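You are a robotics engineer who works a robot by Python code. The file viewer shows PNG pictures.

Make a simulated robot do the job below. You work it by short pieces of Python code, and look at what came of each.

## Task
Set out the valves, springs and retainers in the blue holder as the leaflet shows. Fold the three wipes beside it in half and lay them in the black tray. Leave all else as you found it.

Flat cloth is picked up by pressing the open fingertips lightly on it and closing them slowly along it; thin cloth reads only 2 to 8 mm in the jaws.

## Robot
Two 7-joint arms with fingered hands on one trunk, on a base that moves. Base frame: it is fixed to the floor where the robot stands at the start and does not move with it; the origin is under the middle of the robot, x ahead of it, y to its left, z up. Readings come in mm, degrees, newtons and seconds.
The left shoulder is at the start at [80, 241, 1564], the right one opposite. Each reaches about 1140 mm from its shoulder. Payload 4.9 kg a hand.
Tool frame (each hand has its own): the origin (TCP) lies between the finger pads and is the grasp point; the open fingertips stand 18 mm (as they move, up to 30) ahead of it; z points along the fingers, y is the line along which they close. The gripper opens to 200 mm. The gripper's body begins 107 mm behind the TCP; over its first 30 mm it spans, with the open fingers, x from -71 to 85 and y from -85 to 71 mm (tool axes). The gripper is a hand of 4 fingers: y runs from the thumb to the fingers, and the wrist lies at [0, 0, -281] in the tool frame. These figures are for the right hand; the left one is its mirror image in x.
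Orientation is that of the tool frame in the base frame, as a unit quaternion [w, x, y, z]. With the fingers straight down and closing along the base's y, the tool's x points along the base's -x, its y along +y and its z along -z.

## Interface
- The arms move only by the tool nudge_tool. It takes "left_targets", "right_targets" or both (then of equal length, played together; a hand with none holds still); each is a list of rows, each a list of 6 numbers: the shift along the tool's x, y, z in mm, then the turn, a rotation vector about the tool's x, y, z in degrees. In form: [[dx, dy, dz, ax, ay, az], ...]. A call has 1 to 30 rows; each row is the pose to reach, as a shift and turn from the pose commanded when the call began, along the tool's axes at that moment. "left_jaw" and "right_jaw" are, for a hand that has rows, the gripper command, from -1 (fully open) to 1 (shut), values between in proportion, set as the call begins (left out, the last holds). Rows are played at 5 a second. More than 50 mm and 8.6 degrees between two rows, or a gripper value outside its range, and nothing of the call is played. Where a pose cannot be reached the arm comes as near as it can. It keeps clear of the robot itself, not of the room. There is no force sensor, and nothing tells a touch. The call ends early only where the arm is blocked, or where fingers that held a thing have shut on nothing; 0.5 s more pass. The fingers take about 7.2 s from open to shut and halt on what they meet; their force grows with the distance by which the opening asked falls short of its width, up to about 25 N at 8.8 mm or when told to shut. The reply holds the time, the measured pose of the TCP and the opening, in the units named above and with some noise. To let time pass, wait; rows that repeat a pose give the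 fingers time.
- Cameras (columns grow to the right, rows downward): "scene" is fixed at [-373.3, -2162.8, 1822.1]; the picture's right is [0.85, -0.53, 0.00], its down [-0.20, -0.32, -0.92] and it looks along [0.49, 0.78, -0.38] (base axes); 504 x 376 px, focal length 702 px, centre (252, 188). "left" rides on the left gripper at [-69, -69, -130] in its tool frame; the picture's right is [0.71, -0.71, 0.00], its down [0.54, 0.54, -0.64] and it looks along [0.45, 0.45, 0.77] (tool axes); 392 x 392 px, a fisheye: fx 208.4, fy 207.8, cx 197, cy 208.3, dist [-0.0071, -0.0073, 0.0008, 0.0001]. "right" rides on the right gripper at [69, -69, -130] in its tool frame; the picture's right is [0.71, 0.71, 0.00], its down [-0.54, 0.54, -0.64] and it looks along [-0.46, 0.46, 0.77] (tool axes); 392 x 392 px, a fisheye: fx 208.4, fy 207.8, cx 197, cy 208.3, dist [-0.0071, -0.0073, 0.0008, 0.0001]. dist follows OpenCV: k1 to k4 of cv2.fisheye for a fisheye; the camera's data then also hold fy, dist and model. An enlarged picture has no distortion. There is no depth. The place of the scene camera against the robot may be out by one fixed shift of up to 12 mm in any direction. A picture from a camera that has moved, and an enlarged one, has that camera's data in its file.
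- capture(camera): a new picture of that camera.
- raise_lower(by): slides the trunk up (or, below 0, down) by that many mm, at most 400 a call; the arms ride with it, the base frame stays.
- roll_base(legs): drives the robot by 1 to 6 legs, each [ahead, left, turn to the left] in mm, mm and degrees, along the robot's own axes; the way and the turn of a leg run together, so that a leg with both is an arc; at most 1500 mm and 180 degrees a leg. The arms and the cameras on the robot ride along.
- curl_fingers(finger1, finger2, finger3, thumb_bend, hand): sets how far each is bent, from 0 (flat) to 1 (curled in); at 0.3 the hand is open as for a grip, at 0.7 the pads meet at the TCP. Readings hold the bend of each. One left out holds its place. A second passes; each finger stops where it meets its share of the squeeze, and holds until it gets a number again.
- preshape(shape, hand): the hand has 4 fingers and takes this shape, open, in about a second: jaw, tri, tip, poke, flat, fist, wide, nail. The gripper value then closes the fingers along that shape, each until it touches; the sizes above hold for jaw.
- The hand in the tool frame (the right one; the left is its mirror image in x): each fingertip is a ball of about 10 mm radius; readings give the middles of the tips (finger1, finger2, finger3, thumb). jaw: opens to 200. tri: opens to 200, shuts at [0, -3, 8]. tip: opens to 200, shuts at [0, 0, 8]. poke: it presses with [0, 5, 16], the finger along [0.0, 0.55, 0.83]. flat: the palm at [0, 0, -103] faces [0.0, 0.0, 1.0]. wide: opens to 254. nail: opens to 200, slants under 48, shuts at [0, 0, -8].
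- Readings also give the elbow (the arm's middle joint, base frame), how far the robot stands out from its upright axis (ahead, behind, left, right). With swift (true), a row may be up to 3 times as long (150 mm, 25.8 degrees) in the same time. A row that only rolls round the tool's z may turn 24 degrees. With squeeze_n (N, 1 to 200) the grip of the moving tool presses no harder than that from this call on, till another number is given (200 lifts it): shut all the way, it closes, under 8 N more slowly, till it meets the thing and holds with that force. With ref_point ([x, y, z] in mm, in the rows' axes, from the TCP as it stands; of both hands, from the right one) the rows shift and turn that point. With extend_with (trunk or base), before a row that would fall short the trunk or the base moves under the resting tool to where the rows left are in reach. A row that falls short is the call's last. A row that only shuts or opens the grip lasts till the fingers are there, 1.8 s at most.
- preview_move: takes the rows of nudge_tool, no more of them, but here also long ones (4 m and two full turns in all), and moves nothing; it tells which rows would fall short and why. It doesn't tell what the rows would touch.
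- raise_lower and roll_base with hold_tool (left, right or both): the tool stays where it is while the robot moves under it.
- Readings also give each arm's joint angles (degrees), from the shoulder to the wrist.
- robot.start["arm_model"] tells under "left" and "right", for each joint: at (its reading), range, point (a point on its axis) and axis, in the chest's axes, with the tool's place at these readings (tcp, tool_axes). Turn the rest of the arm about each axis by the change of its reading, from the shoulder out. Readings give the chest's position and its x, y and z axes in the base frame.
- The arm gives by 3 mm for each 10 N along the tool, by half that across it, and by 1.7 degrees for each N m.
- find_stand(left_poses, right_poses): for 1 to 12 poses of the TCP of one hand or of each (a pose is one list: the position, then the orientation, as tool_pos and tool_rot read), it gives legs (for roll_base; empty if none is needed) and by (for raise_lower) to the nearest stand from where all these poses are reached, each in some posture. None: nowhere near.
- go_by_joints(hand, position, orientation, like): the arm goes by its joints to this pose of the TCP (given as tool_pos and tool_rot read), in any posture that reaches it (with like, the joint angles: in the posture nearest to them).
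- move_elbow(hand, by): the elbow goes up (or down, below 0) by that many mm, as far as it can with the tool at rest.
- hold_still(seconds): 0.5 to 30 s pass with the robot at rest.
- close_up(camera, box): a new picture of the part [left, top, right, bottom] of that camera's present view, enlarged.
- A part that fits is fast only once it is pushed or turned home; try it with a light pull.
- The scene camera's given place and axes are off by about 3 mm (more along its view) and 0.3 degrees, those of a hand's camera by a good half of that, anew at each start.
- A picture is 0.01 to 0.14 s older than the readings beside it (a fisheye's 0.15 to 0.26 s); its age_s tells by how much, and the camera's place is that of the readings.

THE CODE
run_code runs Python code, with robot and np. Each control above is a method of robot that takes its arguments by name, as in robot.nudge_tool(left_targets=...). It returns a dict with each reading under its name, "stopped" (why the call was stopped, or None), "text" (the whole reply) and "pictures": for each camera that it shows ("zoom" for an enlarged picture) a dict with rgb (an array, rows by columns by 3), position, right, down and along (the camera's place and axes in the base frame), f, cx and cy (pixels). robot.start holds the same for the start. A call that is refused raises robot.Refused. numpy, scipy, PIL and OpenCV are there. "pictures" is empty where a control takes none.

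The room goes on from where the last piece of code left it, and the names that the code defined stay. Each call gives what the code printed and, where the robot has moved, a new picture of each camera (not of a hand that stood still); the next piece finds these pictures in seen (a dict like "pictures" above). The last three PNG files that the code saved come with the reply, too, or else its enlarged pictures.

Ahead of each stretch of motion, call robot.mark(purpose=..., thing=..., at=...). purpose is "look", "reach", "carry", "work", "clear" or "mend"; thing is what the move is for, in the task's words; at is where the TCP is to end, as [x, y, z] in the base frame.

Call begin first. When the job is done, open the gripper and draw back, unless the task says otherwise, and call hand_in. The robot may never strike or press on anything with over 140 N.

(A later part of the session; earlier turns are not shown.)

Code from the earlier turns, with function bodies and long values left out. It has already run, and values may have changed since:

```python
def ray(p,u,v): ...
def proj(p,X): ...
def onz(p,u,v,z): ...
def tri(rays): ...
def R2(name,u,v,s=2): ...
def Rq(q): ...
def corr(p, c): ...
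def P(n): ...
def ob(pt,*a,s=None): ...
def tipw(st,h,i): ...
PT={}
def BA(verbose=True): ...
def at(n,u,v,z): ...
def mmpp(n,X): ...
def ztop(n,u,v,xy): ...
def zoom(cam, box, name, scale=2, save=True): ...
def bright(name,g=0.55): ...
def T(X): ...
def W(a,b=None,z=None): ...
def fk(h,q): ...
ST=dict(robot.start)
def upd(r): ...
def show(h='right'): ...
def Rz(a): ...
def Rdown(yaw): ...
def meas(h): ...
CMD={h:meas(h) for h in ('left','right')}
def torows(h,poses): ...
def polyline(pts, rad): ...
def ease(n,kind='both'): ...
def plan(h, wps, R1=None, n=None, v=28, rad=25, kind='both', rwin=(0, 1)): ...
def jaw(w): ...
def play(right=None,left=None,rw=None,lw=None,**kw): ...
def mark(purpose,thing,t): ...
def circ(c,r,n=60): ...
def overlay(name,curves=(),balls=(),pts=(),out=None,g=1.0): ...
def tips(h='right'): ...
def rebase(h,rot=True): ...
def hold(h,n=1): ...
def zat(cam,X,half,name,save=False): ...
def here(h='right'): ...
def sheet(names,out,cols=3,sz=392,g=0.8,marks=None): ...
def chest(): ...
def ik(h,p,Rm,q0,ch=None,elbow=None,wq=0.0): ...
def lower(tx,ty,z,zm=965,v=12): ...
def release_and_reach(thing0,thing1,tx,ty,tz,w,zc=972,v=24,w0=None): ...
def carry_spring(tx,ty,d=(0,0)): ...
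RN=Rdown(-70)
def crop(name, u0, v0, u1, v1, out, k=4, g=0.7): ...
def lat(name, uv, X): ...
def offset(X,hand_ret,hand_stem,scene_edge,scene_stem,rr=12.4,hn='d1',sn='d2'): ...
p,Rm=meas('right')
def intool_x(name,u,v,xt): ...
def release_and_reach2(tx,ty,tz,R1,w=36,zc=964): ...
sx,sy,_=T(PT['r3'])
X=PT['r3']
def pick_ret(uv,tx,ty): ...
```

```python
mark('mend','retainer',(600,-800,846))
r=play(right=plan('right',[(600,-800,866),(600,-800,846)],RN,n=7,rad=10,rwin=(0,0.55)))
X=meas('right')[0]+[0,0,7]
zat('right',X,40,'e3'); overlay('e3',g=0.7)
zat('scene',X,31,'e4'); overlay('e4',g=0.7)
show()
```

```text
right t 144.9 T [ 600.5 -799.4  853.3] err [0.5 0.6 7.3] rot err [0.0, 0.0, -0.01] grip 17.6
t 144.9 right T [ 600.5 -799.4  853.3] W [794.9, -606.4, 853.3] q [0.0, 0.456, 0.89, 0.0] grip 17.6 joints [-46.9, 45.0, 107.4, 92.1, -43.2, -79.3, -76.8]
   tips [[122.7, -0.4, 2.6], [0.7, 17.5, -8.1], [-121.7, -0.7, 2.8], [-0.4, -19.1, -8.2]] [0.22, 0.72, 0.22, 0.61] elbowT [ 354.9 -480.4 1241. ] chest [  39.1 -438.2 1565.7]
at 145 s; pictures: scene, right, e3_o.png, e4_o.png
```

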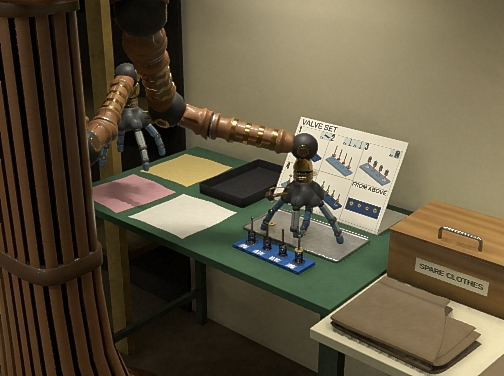

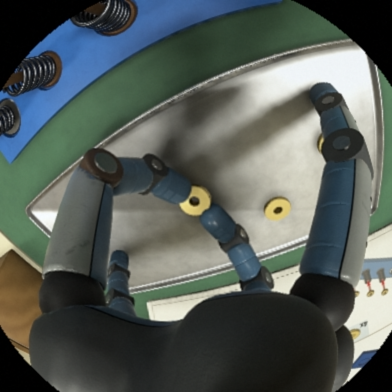

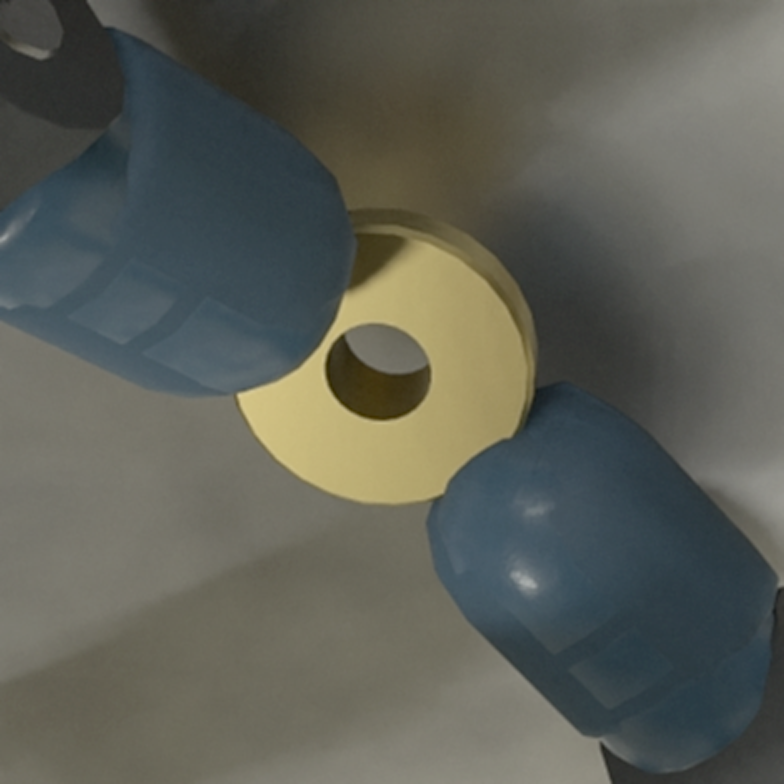

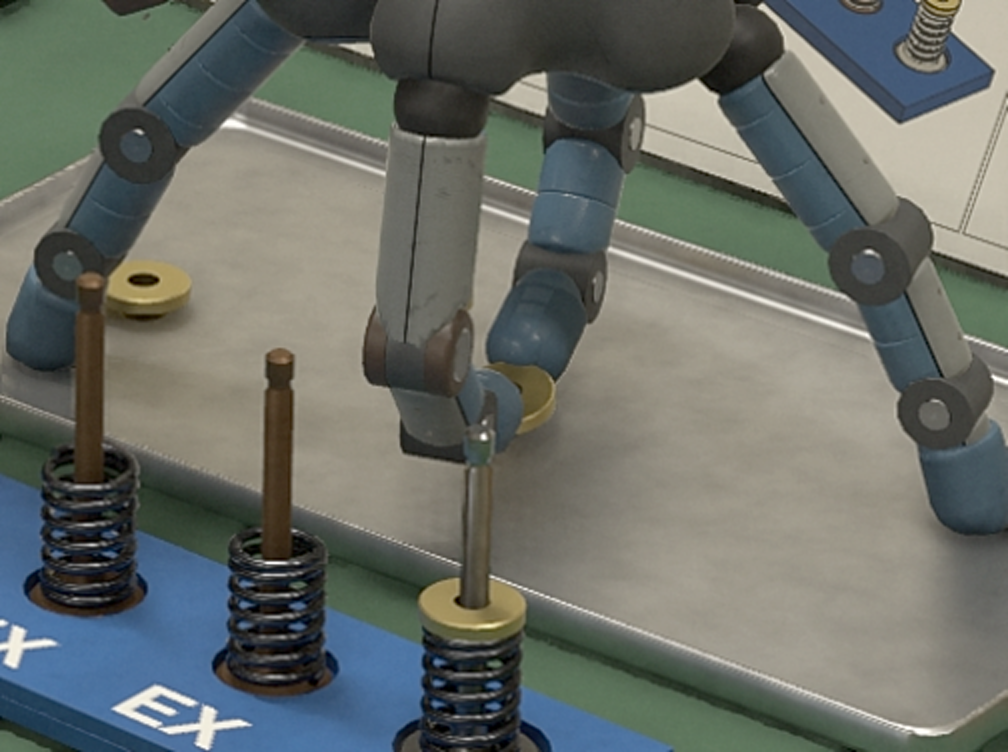

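```python
x,y,_=here()
r=play(right=[(W(x,y,852),RN)]*3,rw=37)
X=W(x,y,851.5)
zat('right',X,40,'e3'); overlay('e3',balls=[(t,10) for t in tips()],g=0.7)
zat('scene',X,31,'e4'); overlay('e4',g=0.7)
show()
```

```text
right t 146.0 T [ 600.2 -799.2  852.1] err [0.2 0.8 0.1] rot err [0.05, 0.1, -0.01] grip 34.7
t 146.0 right T [ 600.2 -799.2  852.1] W [794.6, -606.3, 852.1] q [-0.001, 0.456, 0.89, 0.0] grip 34.7 joints [-47.2, 44.9, 107.5, 92.4, -43.1, -79.4, -76.8]
   tips [[130.8, 0.3, -3.1], [0.5, 26.9, -8.6], [-133.2, -0.4, -3.2], [0.5, -27.1, -8.4]] [0.15, 0.69, 0.14, 0.58] elbowT [ 354.  -480.1 1240. ] chest [  41.2 -439.4 1565.2]
at 146 s; pictures: scene, right, e3_o.png, e4_o.png
```

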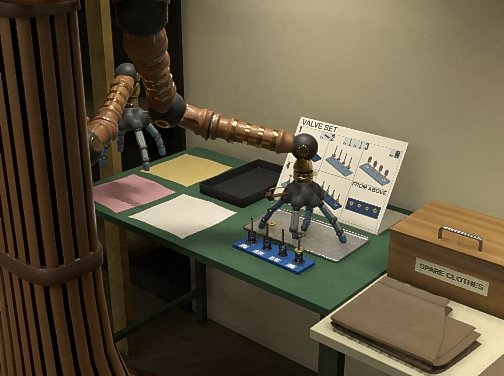

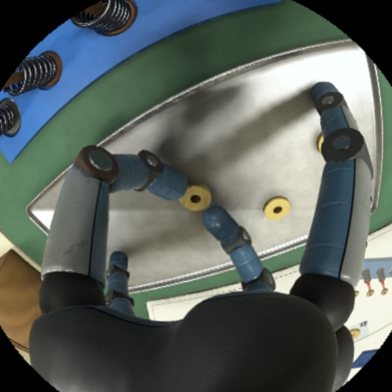

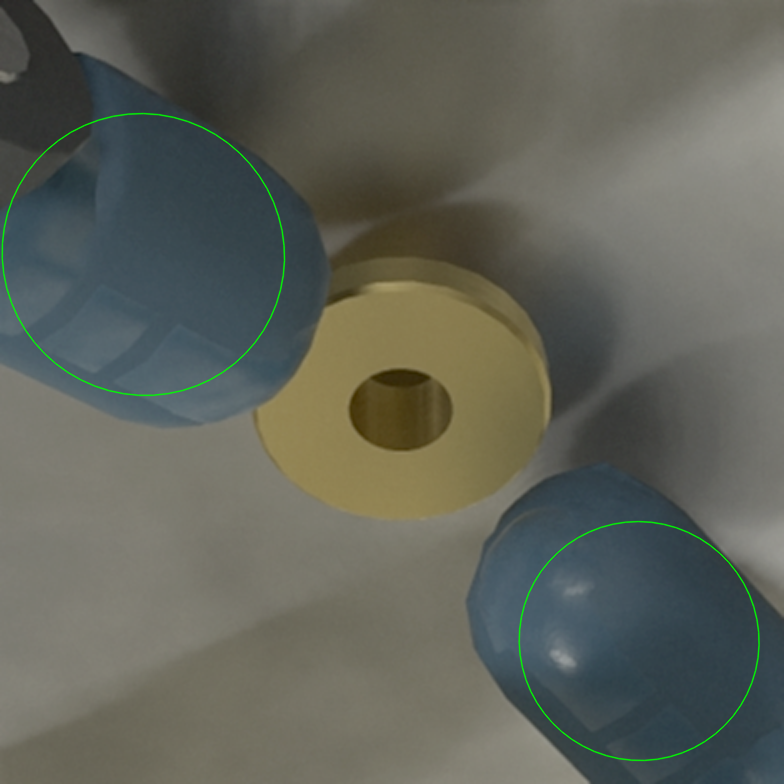

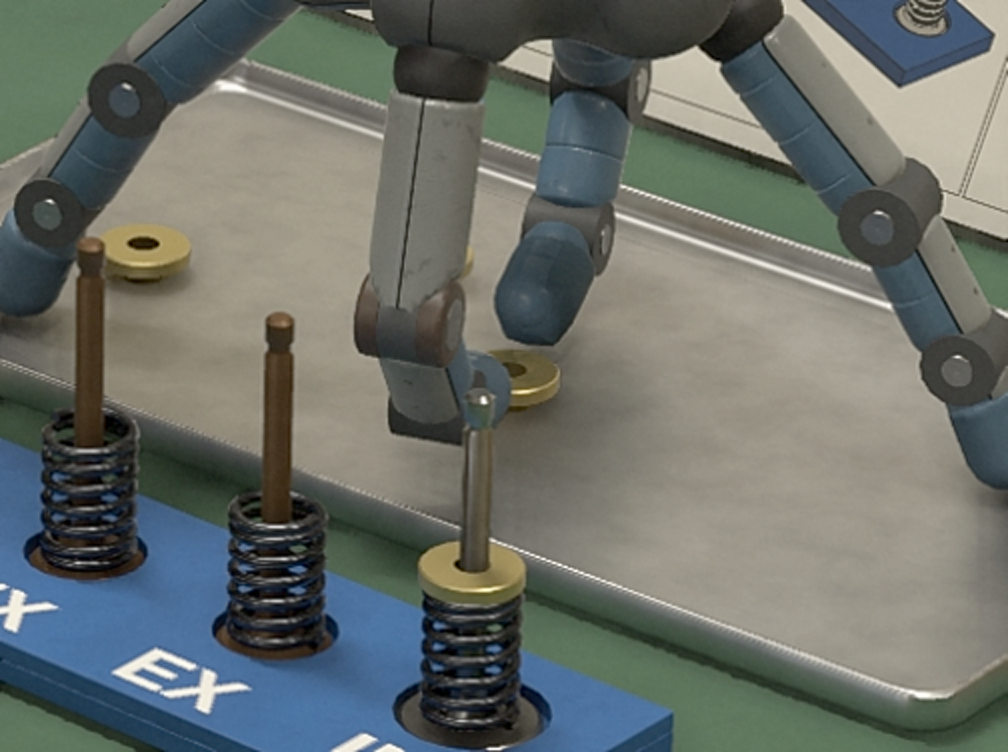

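```python
X=at('e3',400.5,409,851.5); d=T(X-meas('right')[0]); x,y,z=here(); x+=d[0]; y+=d[1]; print(T(X),d)
mark('reach','retainer',(x,y,845))
r=play(right=plan('right',[(x,y,850),(x,y,843.8)],RN,n=5,rad=2))
zat('right',X,40,'e3'); overlay('e3',balls=[(t,10) for t in tips()],g=0.7)
show()
```

```text
[ 601.1 -800.3  851.5] [ 0.9 -1.  -0.6]
right t 147.3 T [ 601.1 -800.5  844.9] err [0.2 0.5 1.1] rot err [-0.05, -0.1, -0.01] grip 37.1
t 147.3 right T [ 601.1 -800.5  844.9] W [795.8, -607.3, 844.9] q [0.001, 0.456, 0.89, 0.0] grip 37.1 joints [-46.7, 44.9, 107.9, 91.3, -43.2, -78.2, -76.9]
   tips [[145.7, 0.4, -13.7], [-0.3, 27.9, -8.1], [-145.3, 0.1, -13.1], [0.1, -28.5, -8.5]] [0.0, 0.68, 0.0, 0.58] elbowT [ 355.4 -482.6 1240. ] chest [  41.  -439.1 1565.4]
at 147 s; pictures: scene, right, e3_o.png
```

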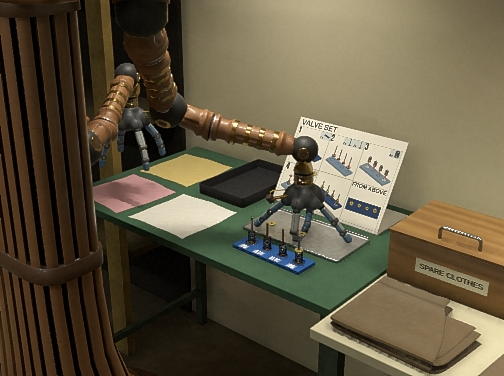

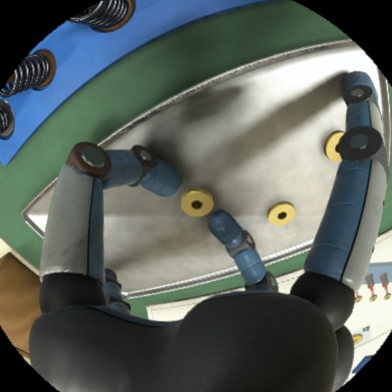

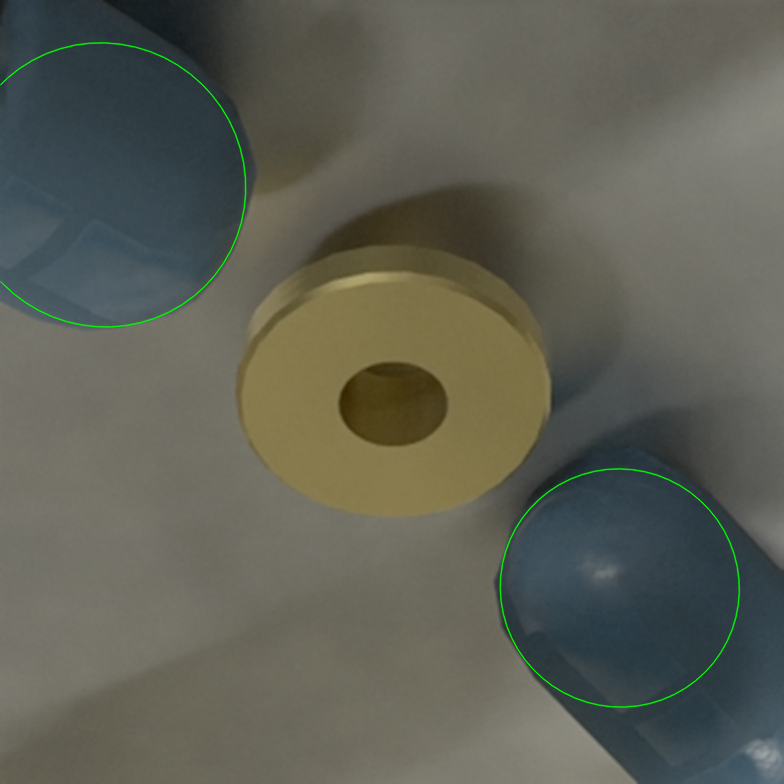

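```python
def shut_lift(tx,ty):
    x,y,_=here(); R1=CMD['right'][1]
    r=play(right=hold('right',5),rw=0,squeeze_n=5)
    show()
    if r['stopped'] or not 18<ST['right_grip_width']<28: return
    mark('carry','retainer',(tx,ty,882))
    play(right=[(W(x,y,zz),R1) for zz in (847,853,861)])
    X=meas('right')[0]+[0,0,7]
    zat('right',X,40,'e3'); overlay('e3',g=0.7)
    show()
shut_lift(454.3,-845.5)
```

```text
right t 149.3 T [ 600.8 -800.6  846.8] err [-0.   0.4  3. ] rot err [-0.05, -0.1, -0.01] grip 21.4
t 149.3 right T [ 600.8 -800.6  846.8] W [795.6, -607.5, 846.8] q [0.001, 0.456, 0.89, 0.0] grip 21.4 joints [-46.6, 45.0, 107.8, 91.4, -43.3, -78.4, -77.0]
   tips [[134.8, 0.4, -5.1], [-0.6, 20.5, -7.7], [-134.5, 0.2, -3.7], [0.6, -19.9, -8.3]] [0.13, 0.72, 0.13, 0.61] elbowT [ 356.6 -481.9 1240. ] chest [  40.5 -438.9 1565.5]
right t 150.4 T [ 600.6 -800.7  861.1] err [-0.3  0.3  0.1] rot err [-0.05, -0.1, -0.01] grip 21.4
t 150.4 right T [ 600.6 -800.7  861.1] W [795.4, -607.6, 861.1] q [0.001, 0.456, 0.89, 0.0] grip 21.4 joints [-47.2, 45.5, 107.4, 93.5, -43.5, -80.1, -77.4]
   tips [[122.5, 0.0, 2.9], [-0.6, 20.5, -7.7], [-122.8, -0.3, 3.8], [0.6, -19.9, -8.3]] [0.22, 0.72, 0.21, 0.61] elbowT [ 355.7 -477.5 1243. ] chest [  41.  -439.1 1565.4]
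at 150 s; pictures: scene, right, e3_o.png
```

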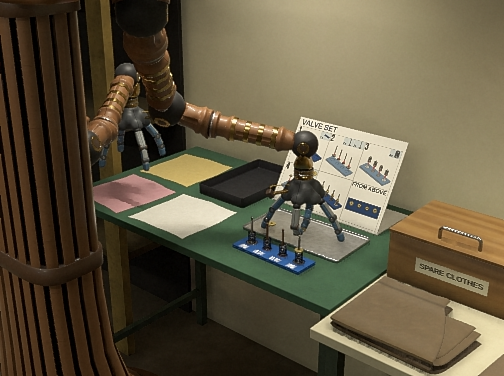

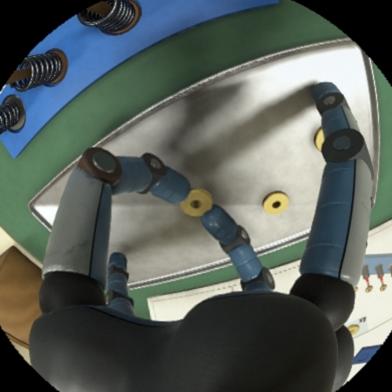

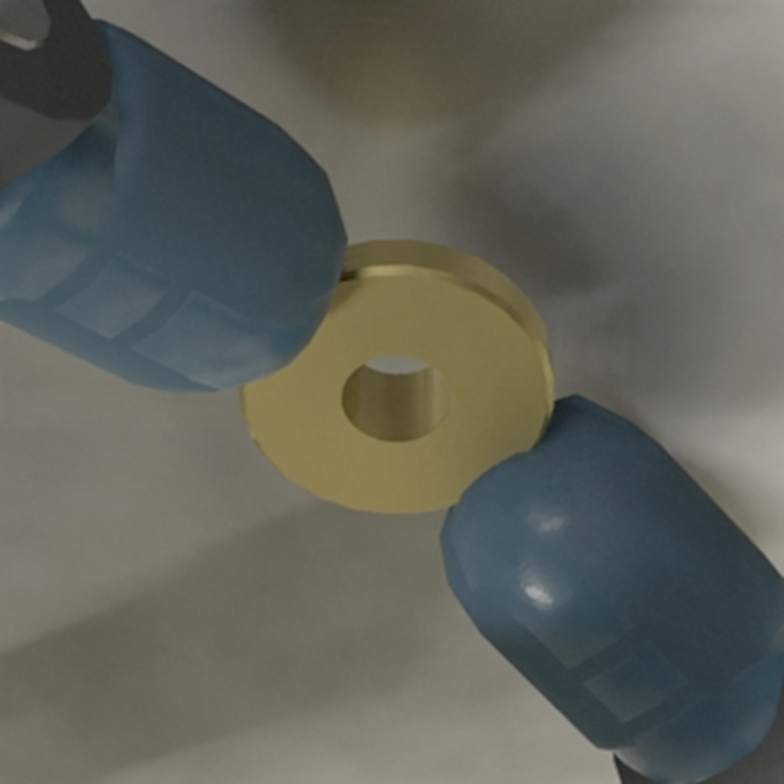

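```python
def carry_ret(tx,ty):
    x,y,z=here(); f=(545-x)/(tx-x)
    ps=plan('right',[(x,y,915),(x+f*(tx-x),y+f*(ty-y),968),(tx,ty,968),(tx,ty,940)],RN,v=16,rad=[22,30,14],rwin=(0.1,0.6))
    t=robot.preview_move(right_targets=torows('right',ps))['text'].split('\n')[0]; print(t,len(ps))
    if not t.startswith('every row'): return
    play(right=ps)
    X=W(tx,ty,938)
    zat('right',X,36,'d1'); zat('scene',X,31,'d2')
    crop('d2',440,300,600,500,'k1',k=5)
    crop('d1',280,60,520,540,'k2',k=2)
    show()
carry_ret(454.4,-846.6)
```

```text
every row is in reach 16
right t 153.9 T [ 454.5 -845.7  940.1] err [0.1 0.9 0.1] rot err [-0.1, 0.05, -0.01] grip 21.4
t 153.9 right T [ 454.5 -845.7  940.1] W [667.0, -690.6, 940.1] q [0.0, 0.456, 0.89, -0.001] grip 21.4 joints [-54.8, 45.2, 119.0, 119.4, -38.3, -92.6, -95.2]
   tips [[122.6, 0.6, 4.6], [-0.6, 20.5, -7.7], [-121.1, 0.2, 4.4], [0.6, -19.9, -8.3]] [0.22, 0.72, 0.22, 0.61] elbowT [ 320.4 -451.9 1235. ] chest [  40.6 -439.3 1564.6]
at 154 s; pictures: scene, right, k1.png, k2.png
```

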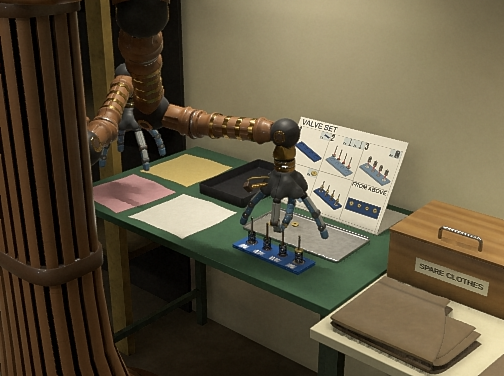

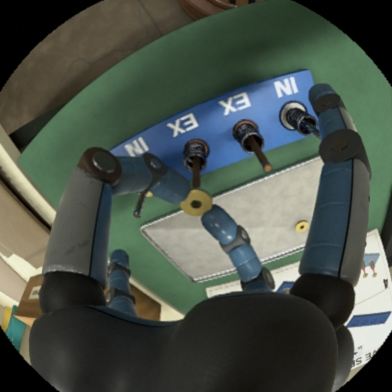

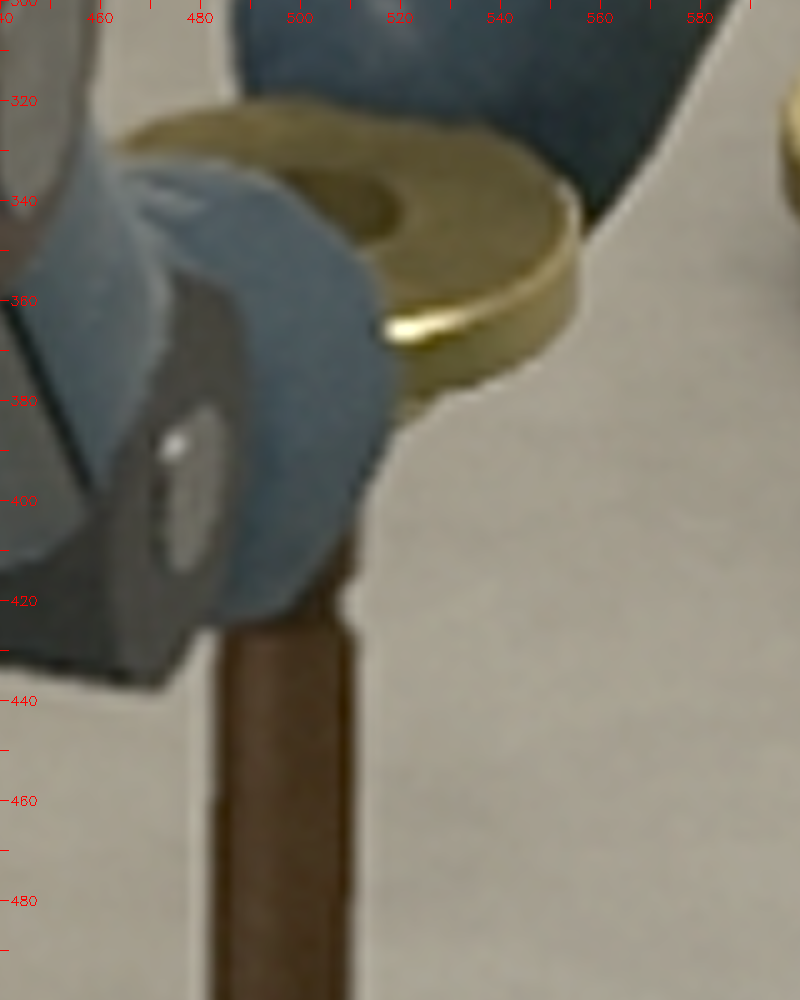

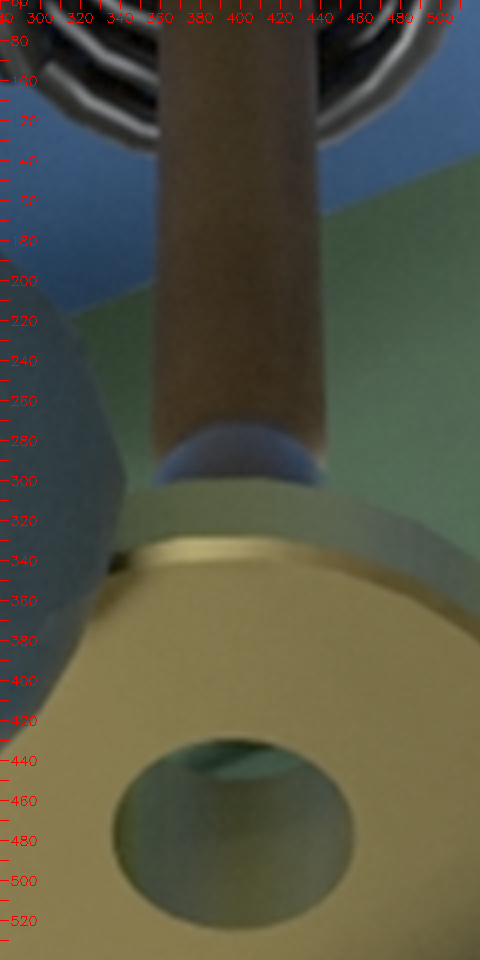

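```python
X=W(454.4,-846.6,938)
dd=offset(X,(398.5,440),[(399.7,275),(399,100)],(556,350),[(497.2,435),(495.8,495)])
def thread(dd):
    x,y,z=here(); x-=dd[0]; y-=dd[1]
    r=play(right=[(W(x,y,zz),RN) for zz in (939.3,937.5,935.5,933,930,926,921)])
    X=W(x,y,930)
    zat('right',X,36,'d1'); zat('scene',X,31,'d2'); overlay('d1',g=0.7); overlay('d2',g=0.7)
    show()
if np.linalg.norm(dd)<1.3: thread(dd)
```

```text
hand -0.14 [np.float64(0.96), np.float64(0.96)] [0.42, 0.91] scene -0.96 [np.float64(0.6), np.float64(0.65)] [-0.62, 0.78] retainer minus stem [0.85, -0.55]
right t 155.7 T [ 453.4 -845.9  920.6] err [-0.1  0.1 -0.4] rot err [-0.1, 0.05, -0.01] grip 21.4
t 155.7 right T [ 453.4 -845.9  920.6] W [666.0, -691.1, 920.6] q [0.0, 0.456, 0.89, -0.001] grip 21.4 joints [-55.2, 44.5, 120.5, 117.3, -37.1, -90.5, -94.6]
   tips [[122.6, 0.6, 4.6], [-0.6, 20.5, -7.7], [-121.1, 0.2, 4.4], [0.6, -19.9, -8.3]] [0.22, 0.72, 0.22, 0.61] elbowT [ 315.7 -453.7 1231. ] chest [  40.6 -439.4 1564.6]
at 156 s; pictures: scene, right, d1_o.png, d2_o.png
```

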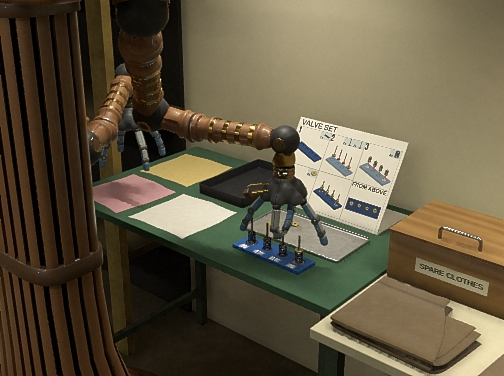

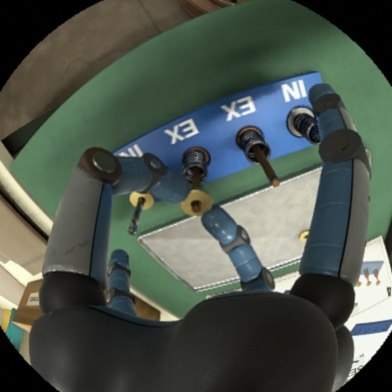

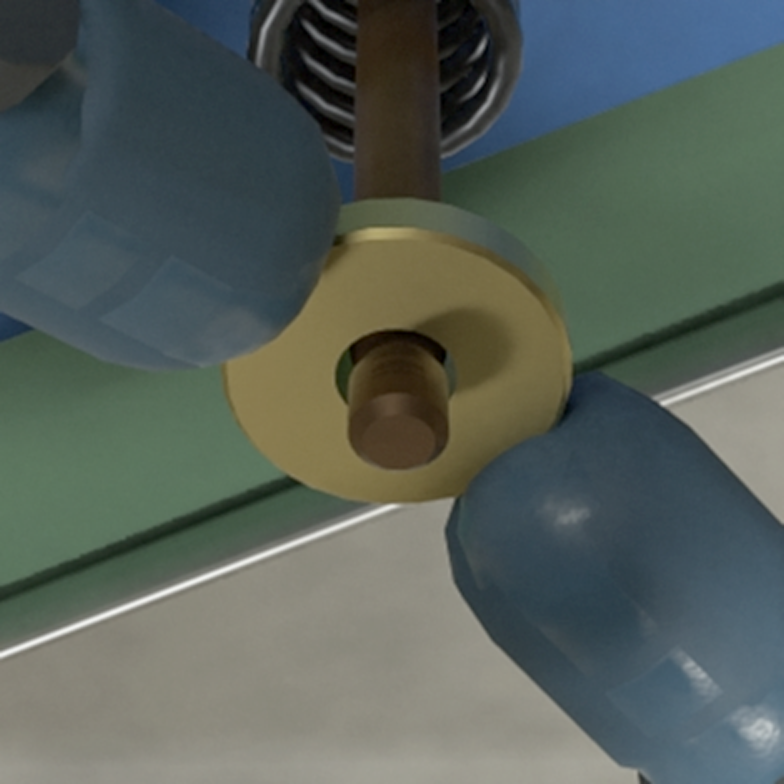

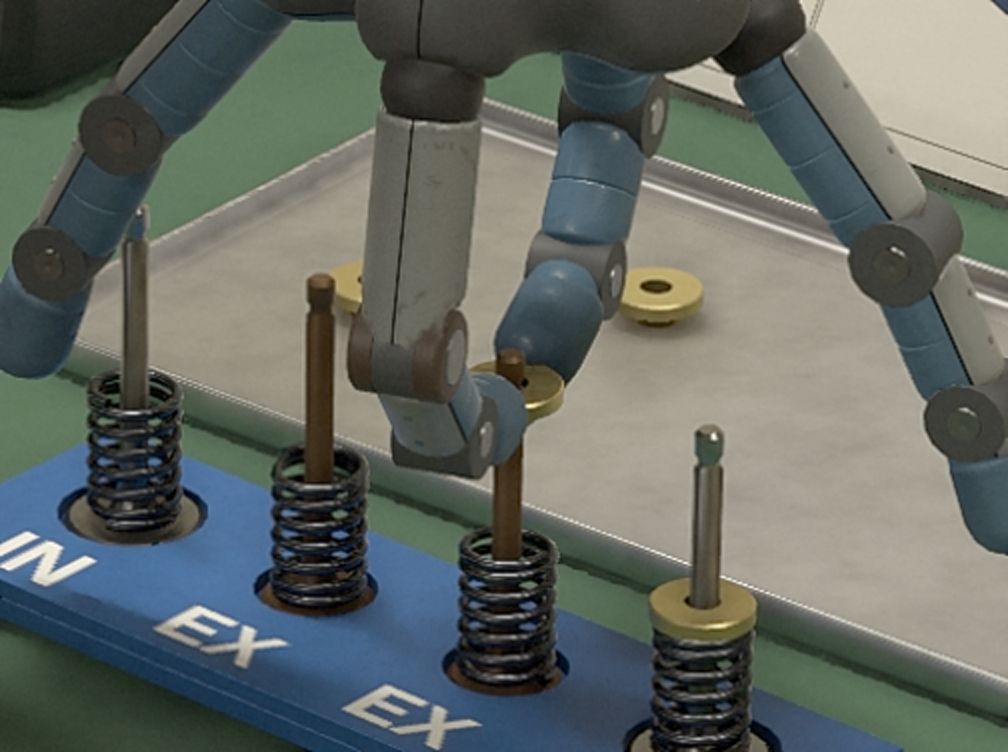

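```python
def seat_ret():
    x,y,z=here()
    r=play(right=plan('right',[(x,y,882)],RN,n=7))
    X=W(x,y,889)
    zat('right',X,40,'d1'); overlay('d1',g=0.7)
    return not r['stopped'] and abs(meas('right')[0][2]-882)<1.5 and ST['right_grip_width']>18
if seat_ret():
    sx,sy,_=T(PT['r2'])
    release_and_reach2(sx-1.5,sy,858,Rdown(-82))
    X=PT['r2']
    zat('right',X,40,'e3'); overlay('e3',curves=[circ(X,12.4)],balls=[(t,10) for t in tips()],g=0.7)
    zat('scene',W(520,-780,880),45,'e4'); overlay('e4',g=0.7)
show()
```

```text
right t 157.3 T [ 453.5 -845.5  882.6] err [-0.   0.6  0.6] rot err [-0.05, -0.1, -0.01] grip 21.6
right t 158.8 T [ 453.4 -845.5  882.3] err [-0.1  0.5  0.3] rot err [-0.1, 0.05, -0.01] grip 35.7
t 158.8 right T [ 453.4 -845.5  882.3] W [665.9, -690.7, 882.3] q [0.0, 0.456, 0.89, -0.001] grip 35.7 joints [-55.6, 43.2, 122.8, 112.7, -35.1, -86.4, -93.2]
   tips [[143.5, 0.0, -11.5], [-0.4, 27.0, -7.2], [-145.1, 0.0, -11.9], [0.3, -26.9, -7.6]] [0.0, 0.69, 0.0, 0.58] elbowT [ 309.  -459.1 1223. ] chest [  40.5 -439.4 1564.6]
right t 162.9 T [ 642.3 -740.   858. ] err [-0.3  0.7  0. ] rot err [-0.16, -0.03, 0.24] grip 35.8
t 162.9 right T [ 642.3 -740.   858. ] W [819.1, -537.9, 858.0] q [0.001, 0.545, 0.839, -0.001] grip 35.8 joints [-48.4, 50.7, 107.9, 88.4, -49.5, -75.0, -59.9]
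   tips [[146.2, -0.1, -12.6], [-0.4, 27.0, -7.2], [-145.7, 0.2, -13.0], [0.3, -26.9, -7.6]] [0.0, 0.69, 0.0, 0.58] elbowT [ 370.4 -451.5 1272. ] chest [  41.5 -438.9 1565. ]
at 163 s; pictures: scene, right, d1_o.png, e3_o.png, e4_o.png
```

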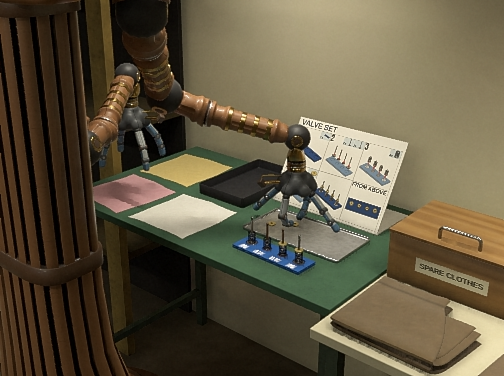

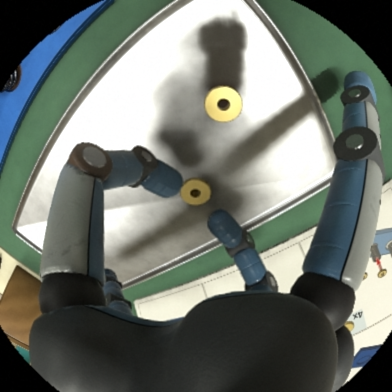

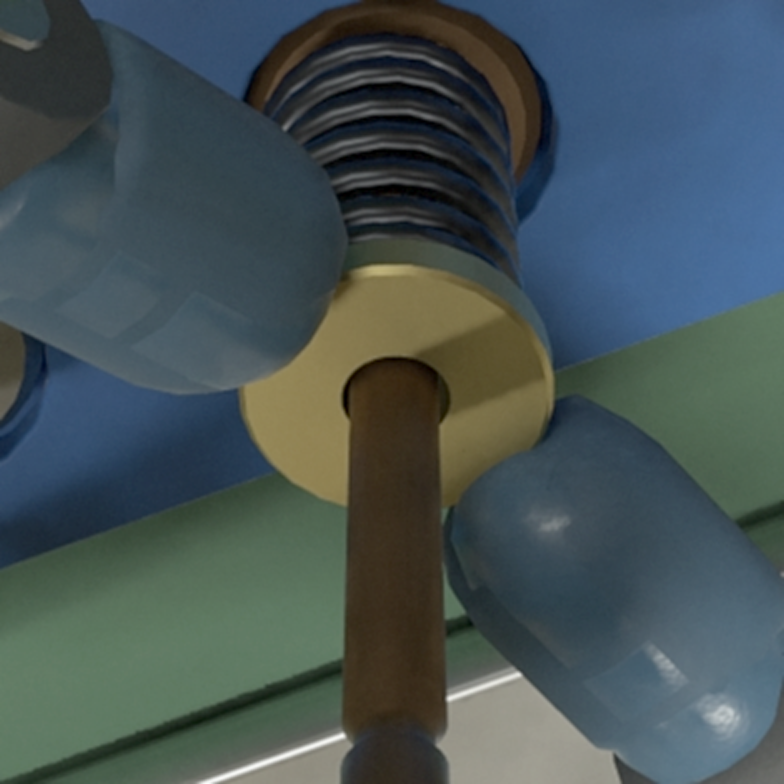

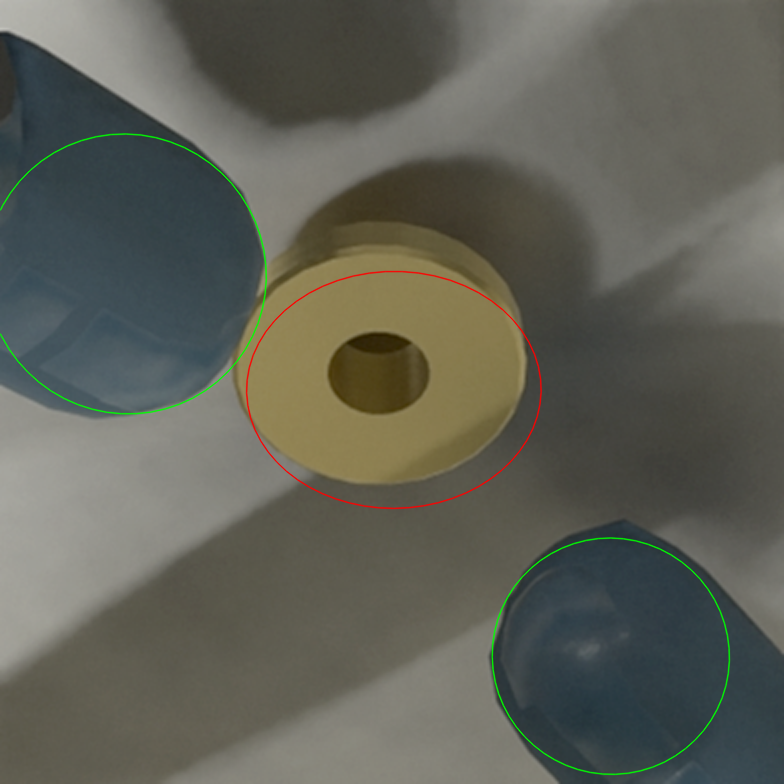

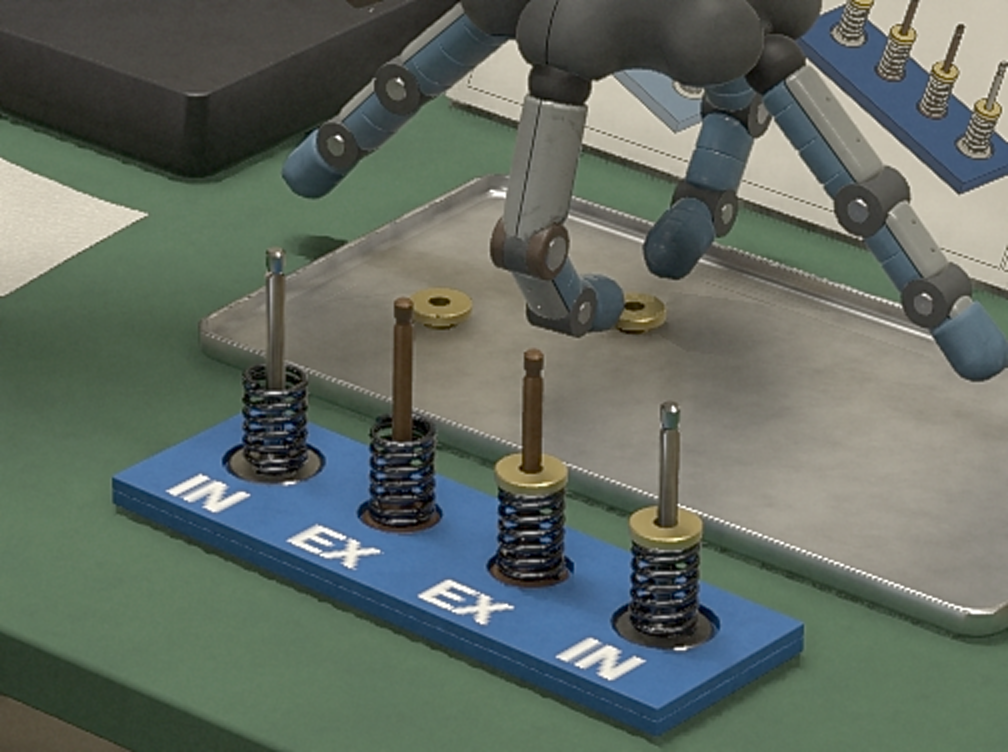

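```python
def down_ret(uv):
    X=at('e3',*uv,851.5); d=T(X-meas('right')[0]); x,y,z=here(); x+=d[0]; y+=d[1]; print(T(X),d)
    r=play(right=plan('right',[(x,y,853),(x,y,843.8)],CMD['right'][1],n=5,rad=3))
    zat('right',X,40,'e1'); overlay('e1',balls=[(t,10) for t in tips()],g=0.7)
    show()
    return not r['stopped'] and meas('right')[0][2]<845.5
if down_ret((378.5,373)): shut_lift(454.5,-786.3)
```

```text
[ 641.6 -740.5  851.5] [-0.7 -0.5 -6.5]
right t 164.1 T [ 641.5 -740.7  844.8] err [-0.4  0.5  1. ] rot err [-0.16, -0.03, 0.24] grip 36.1
t 164.1 right T [ 641.5 -740.7  844.8] W [818.5, -538.8, 844.8] q [0.001, 0.545, 0.839, -0.001] grip 36.1 joints [-48.1, 49.8, 108.1, 86.7, -48.9, -73.9, -59.3]
   tips [[146.2, -0.1, -12.6], [-0.4, 27.0, -7.2], [-145.7, 0.2, -13.0], [0.3, -26.9, -7.6]] [0.0, 0.69, 0.0, 0.58] elbowT [ 368.7 -457.3 1267. ] chest [  41.3 -439.  1565.1]
right t 166.2 T [ 642.3 -739.9  846.1] err [0.3 1.3 2.3] rot err [-0.44, -0.26, 0.24] grip 22.8
t 166.2 right T [ 642.3 -739.9  846.1] W [819.0, -537.8, 846.1] q [0.004, 0.545, 0.839, -0.002] grip 22.8 joints [-48.3, 49.8, 108.0, 86.8, -49.1, -73.6, -59.0]
   tips [[133.3, -0.6, -3.6], [0.3, 20.1, -9.1], [-133.4, -0.3, -3.3], [0.3, -20.4, -9.1]] [0.14, 0.72, 0.13, 0.6] elbowT [ 367.1 -455.7 1267. ] chest [  40.6 -438.4 1565.1]
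right t 167.3 T [ 641.8 -740.8  861.4] err [-0.1  0.4  0.4] rot err [0.03, -0.16, 0.24] grip 22.4
t 167.3 right T [ 641.8 -740.8  861.4] W [818.8, -538.8, 861.4] q [0.001, 0.545, 0.839, 0.001] grip 22.4 joints [-48.6, 50.5, 107.5, 88.9, -49.2, -75.7, -59.9]
   tips [[125.3, 1.0, 2.1], [0.3, 20.1, -9.1], [-121.9, -0.3, 3.6], [0.3, -20.4, -9.1]] [0.19, 0.72, 0.22, 0.6] elbowT [ 369.4 -451.2 1271. ] chest [  41.2 -439.  1565. ]
at 167 s; pictures: scene, right, e1_o.png, e3_o.png
```

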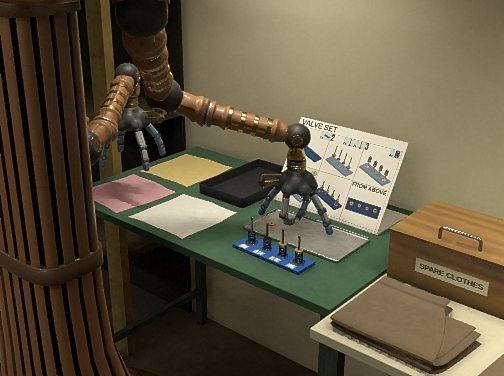

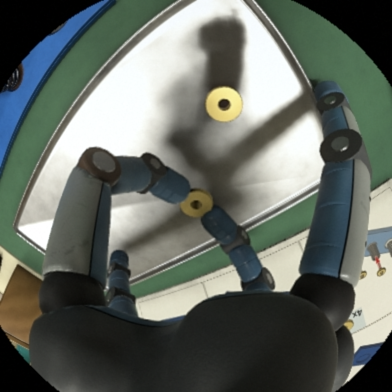

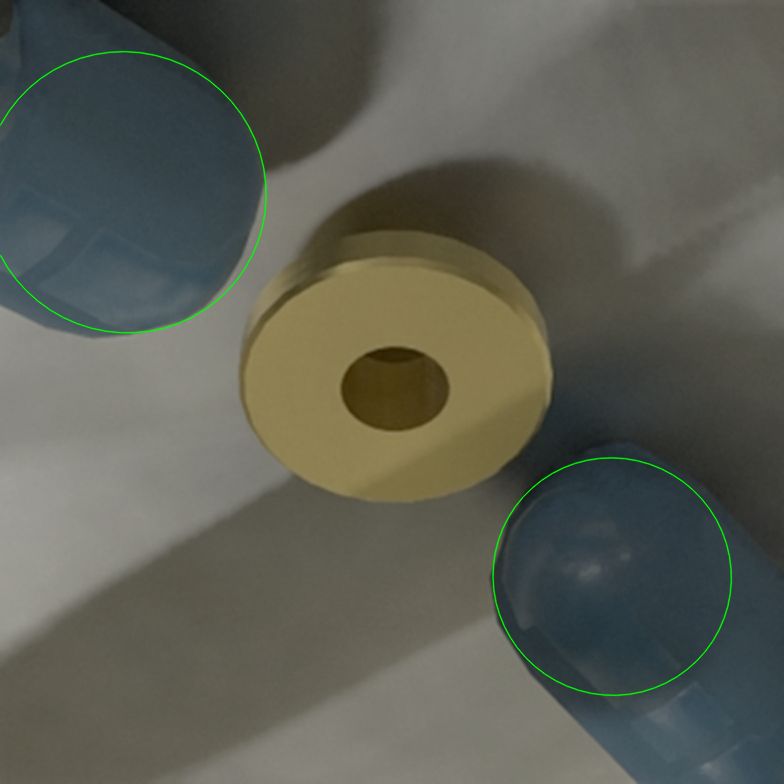

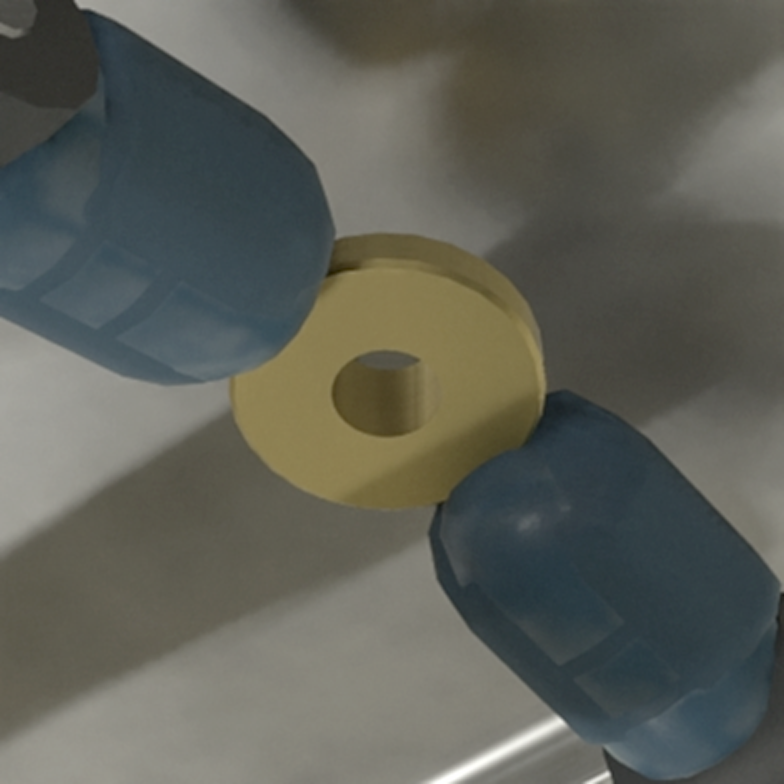

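```python
carry_ret(454.5,-786.4)
```

```text
every row is in reach 18
right t 171.2 T [ 454.4 -785.4  940.3] err [-0.1  1.   0.3] rot err [0.26, -0.0, 0.09] grip 21.0
t 171.2 right T [ 454.4 -785.4  940.3] W [650.5, -632.6, 940.3] q [-0.001, 0.455, 0.89, 0.002] grip 21.0 joints [-63.7, 48.8, 123.0, 122.0, -38.8, -90.3, -90.7]
   tips [[121.8, -0.1, 3.0], [-0.7, 20.0, -8.1], [-121.1, -0.7, 4.0], [-0.4, -18.8, -8.1]] [0.22, 0.72, 0.22, 0.61] elbowT [ 289.7 -405.9 1253.9] chest [  40.4 -438.9 1565.4]
at 171 s; pictures: scene, right, k1.png, k2.png
```

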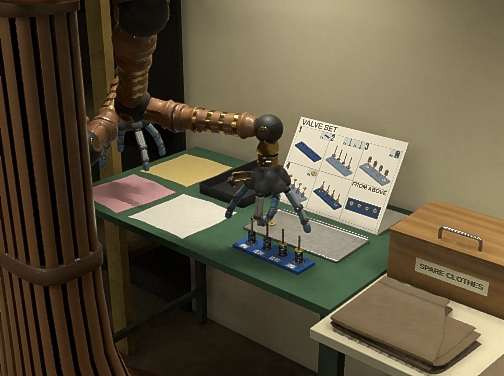

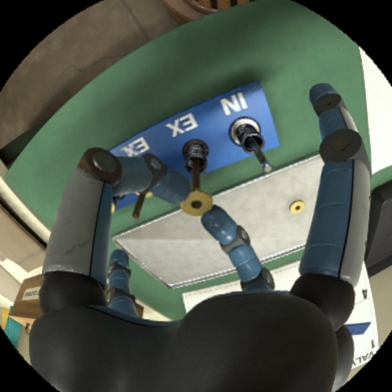

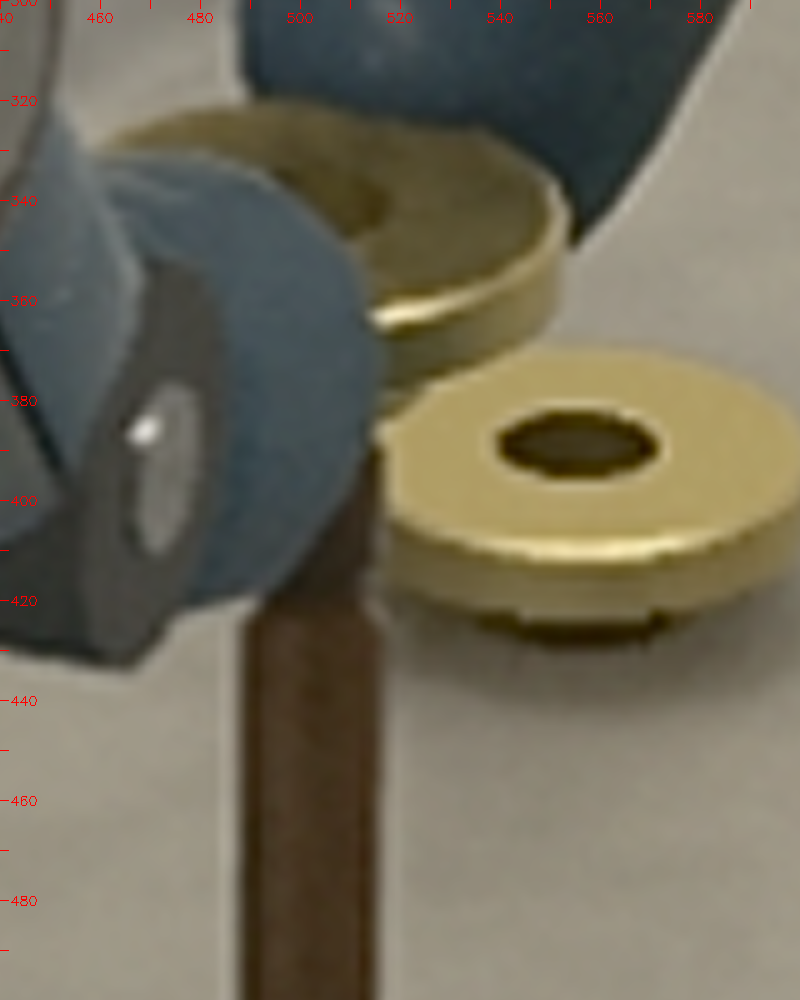

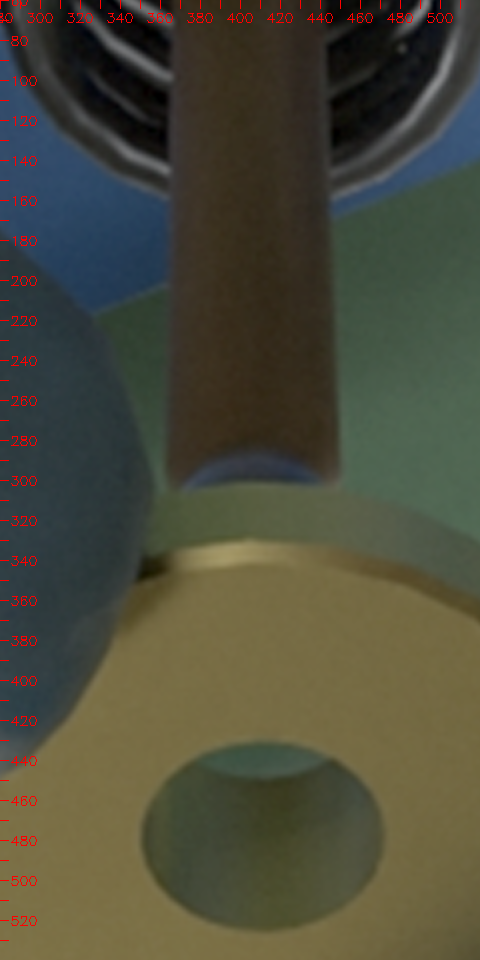

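```python
X=W(454.5,-786.4,938)
dd=offset(X,(411.3,478),[(406.5,290),(404.8,100)],(553.3,348),[(502.3,435),(501.5,495)])
if np.linalg.norm(dd)<1.5: thread(dd)
```

```text
hand 0.16 [np.float64(0.85), np.float64(0.89)] [0.41, 0.91] scene 0.45 [np.float64(-0.59), np.float64(-0.55)] [-0.64, 0.77] retainer minus stem [-0.32, 0.32]
right t 172.9 T [ 454.4 -786.8  921. ] err [-0.4 -0.1  0. ] rot err [0.31, 0.1, -0.01] grip 21.0
t 172.9 right T [ 454.4 -786.8  921. ] W [650.9, -633.9, 921.0] q [-0.002, 0.456, 0.89, 0.002] grip 21.0 joints [-63.7, 48.0, 124.3, 119.7, -37.7, -88.3, -90.0]
   tips [[121.4, -0.6, 4.4], [-0.7, 20.0, -8.1], [-121.1, -0.7, 4.0], [-0.4, -18.8, -8.1]] [0.22, 0.72, 0.23, 0.61] elbowT [ 287.4 -410.4 1249. ] chest [  40.4 -439.1 1565.4]
at 173 s; pictures: scene, right, d1_o.png, d2_o.png
```

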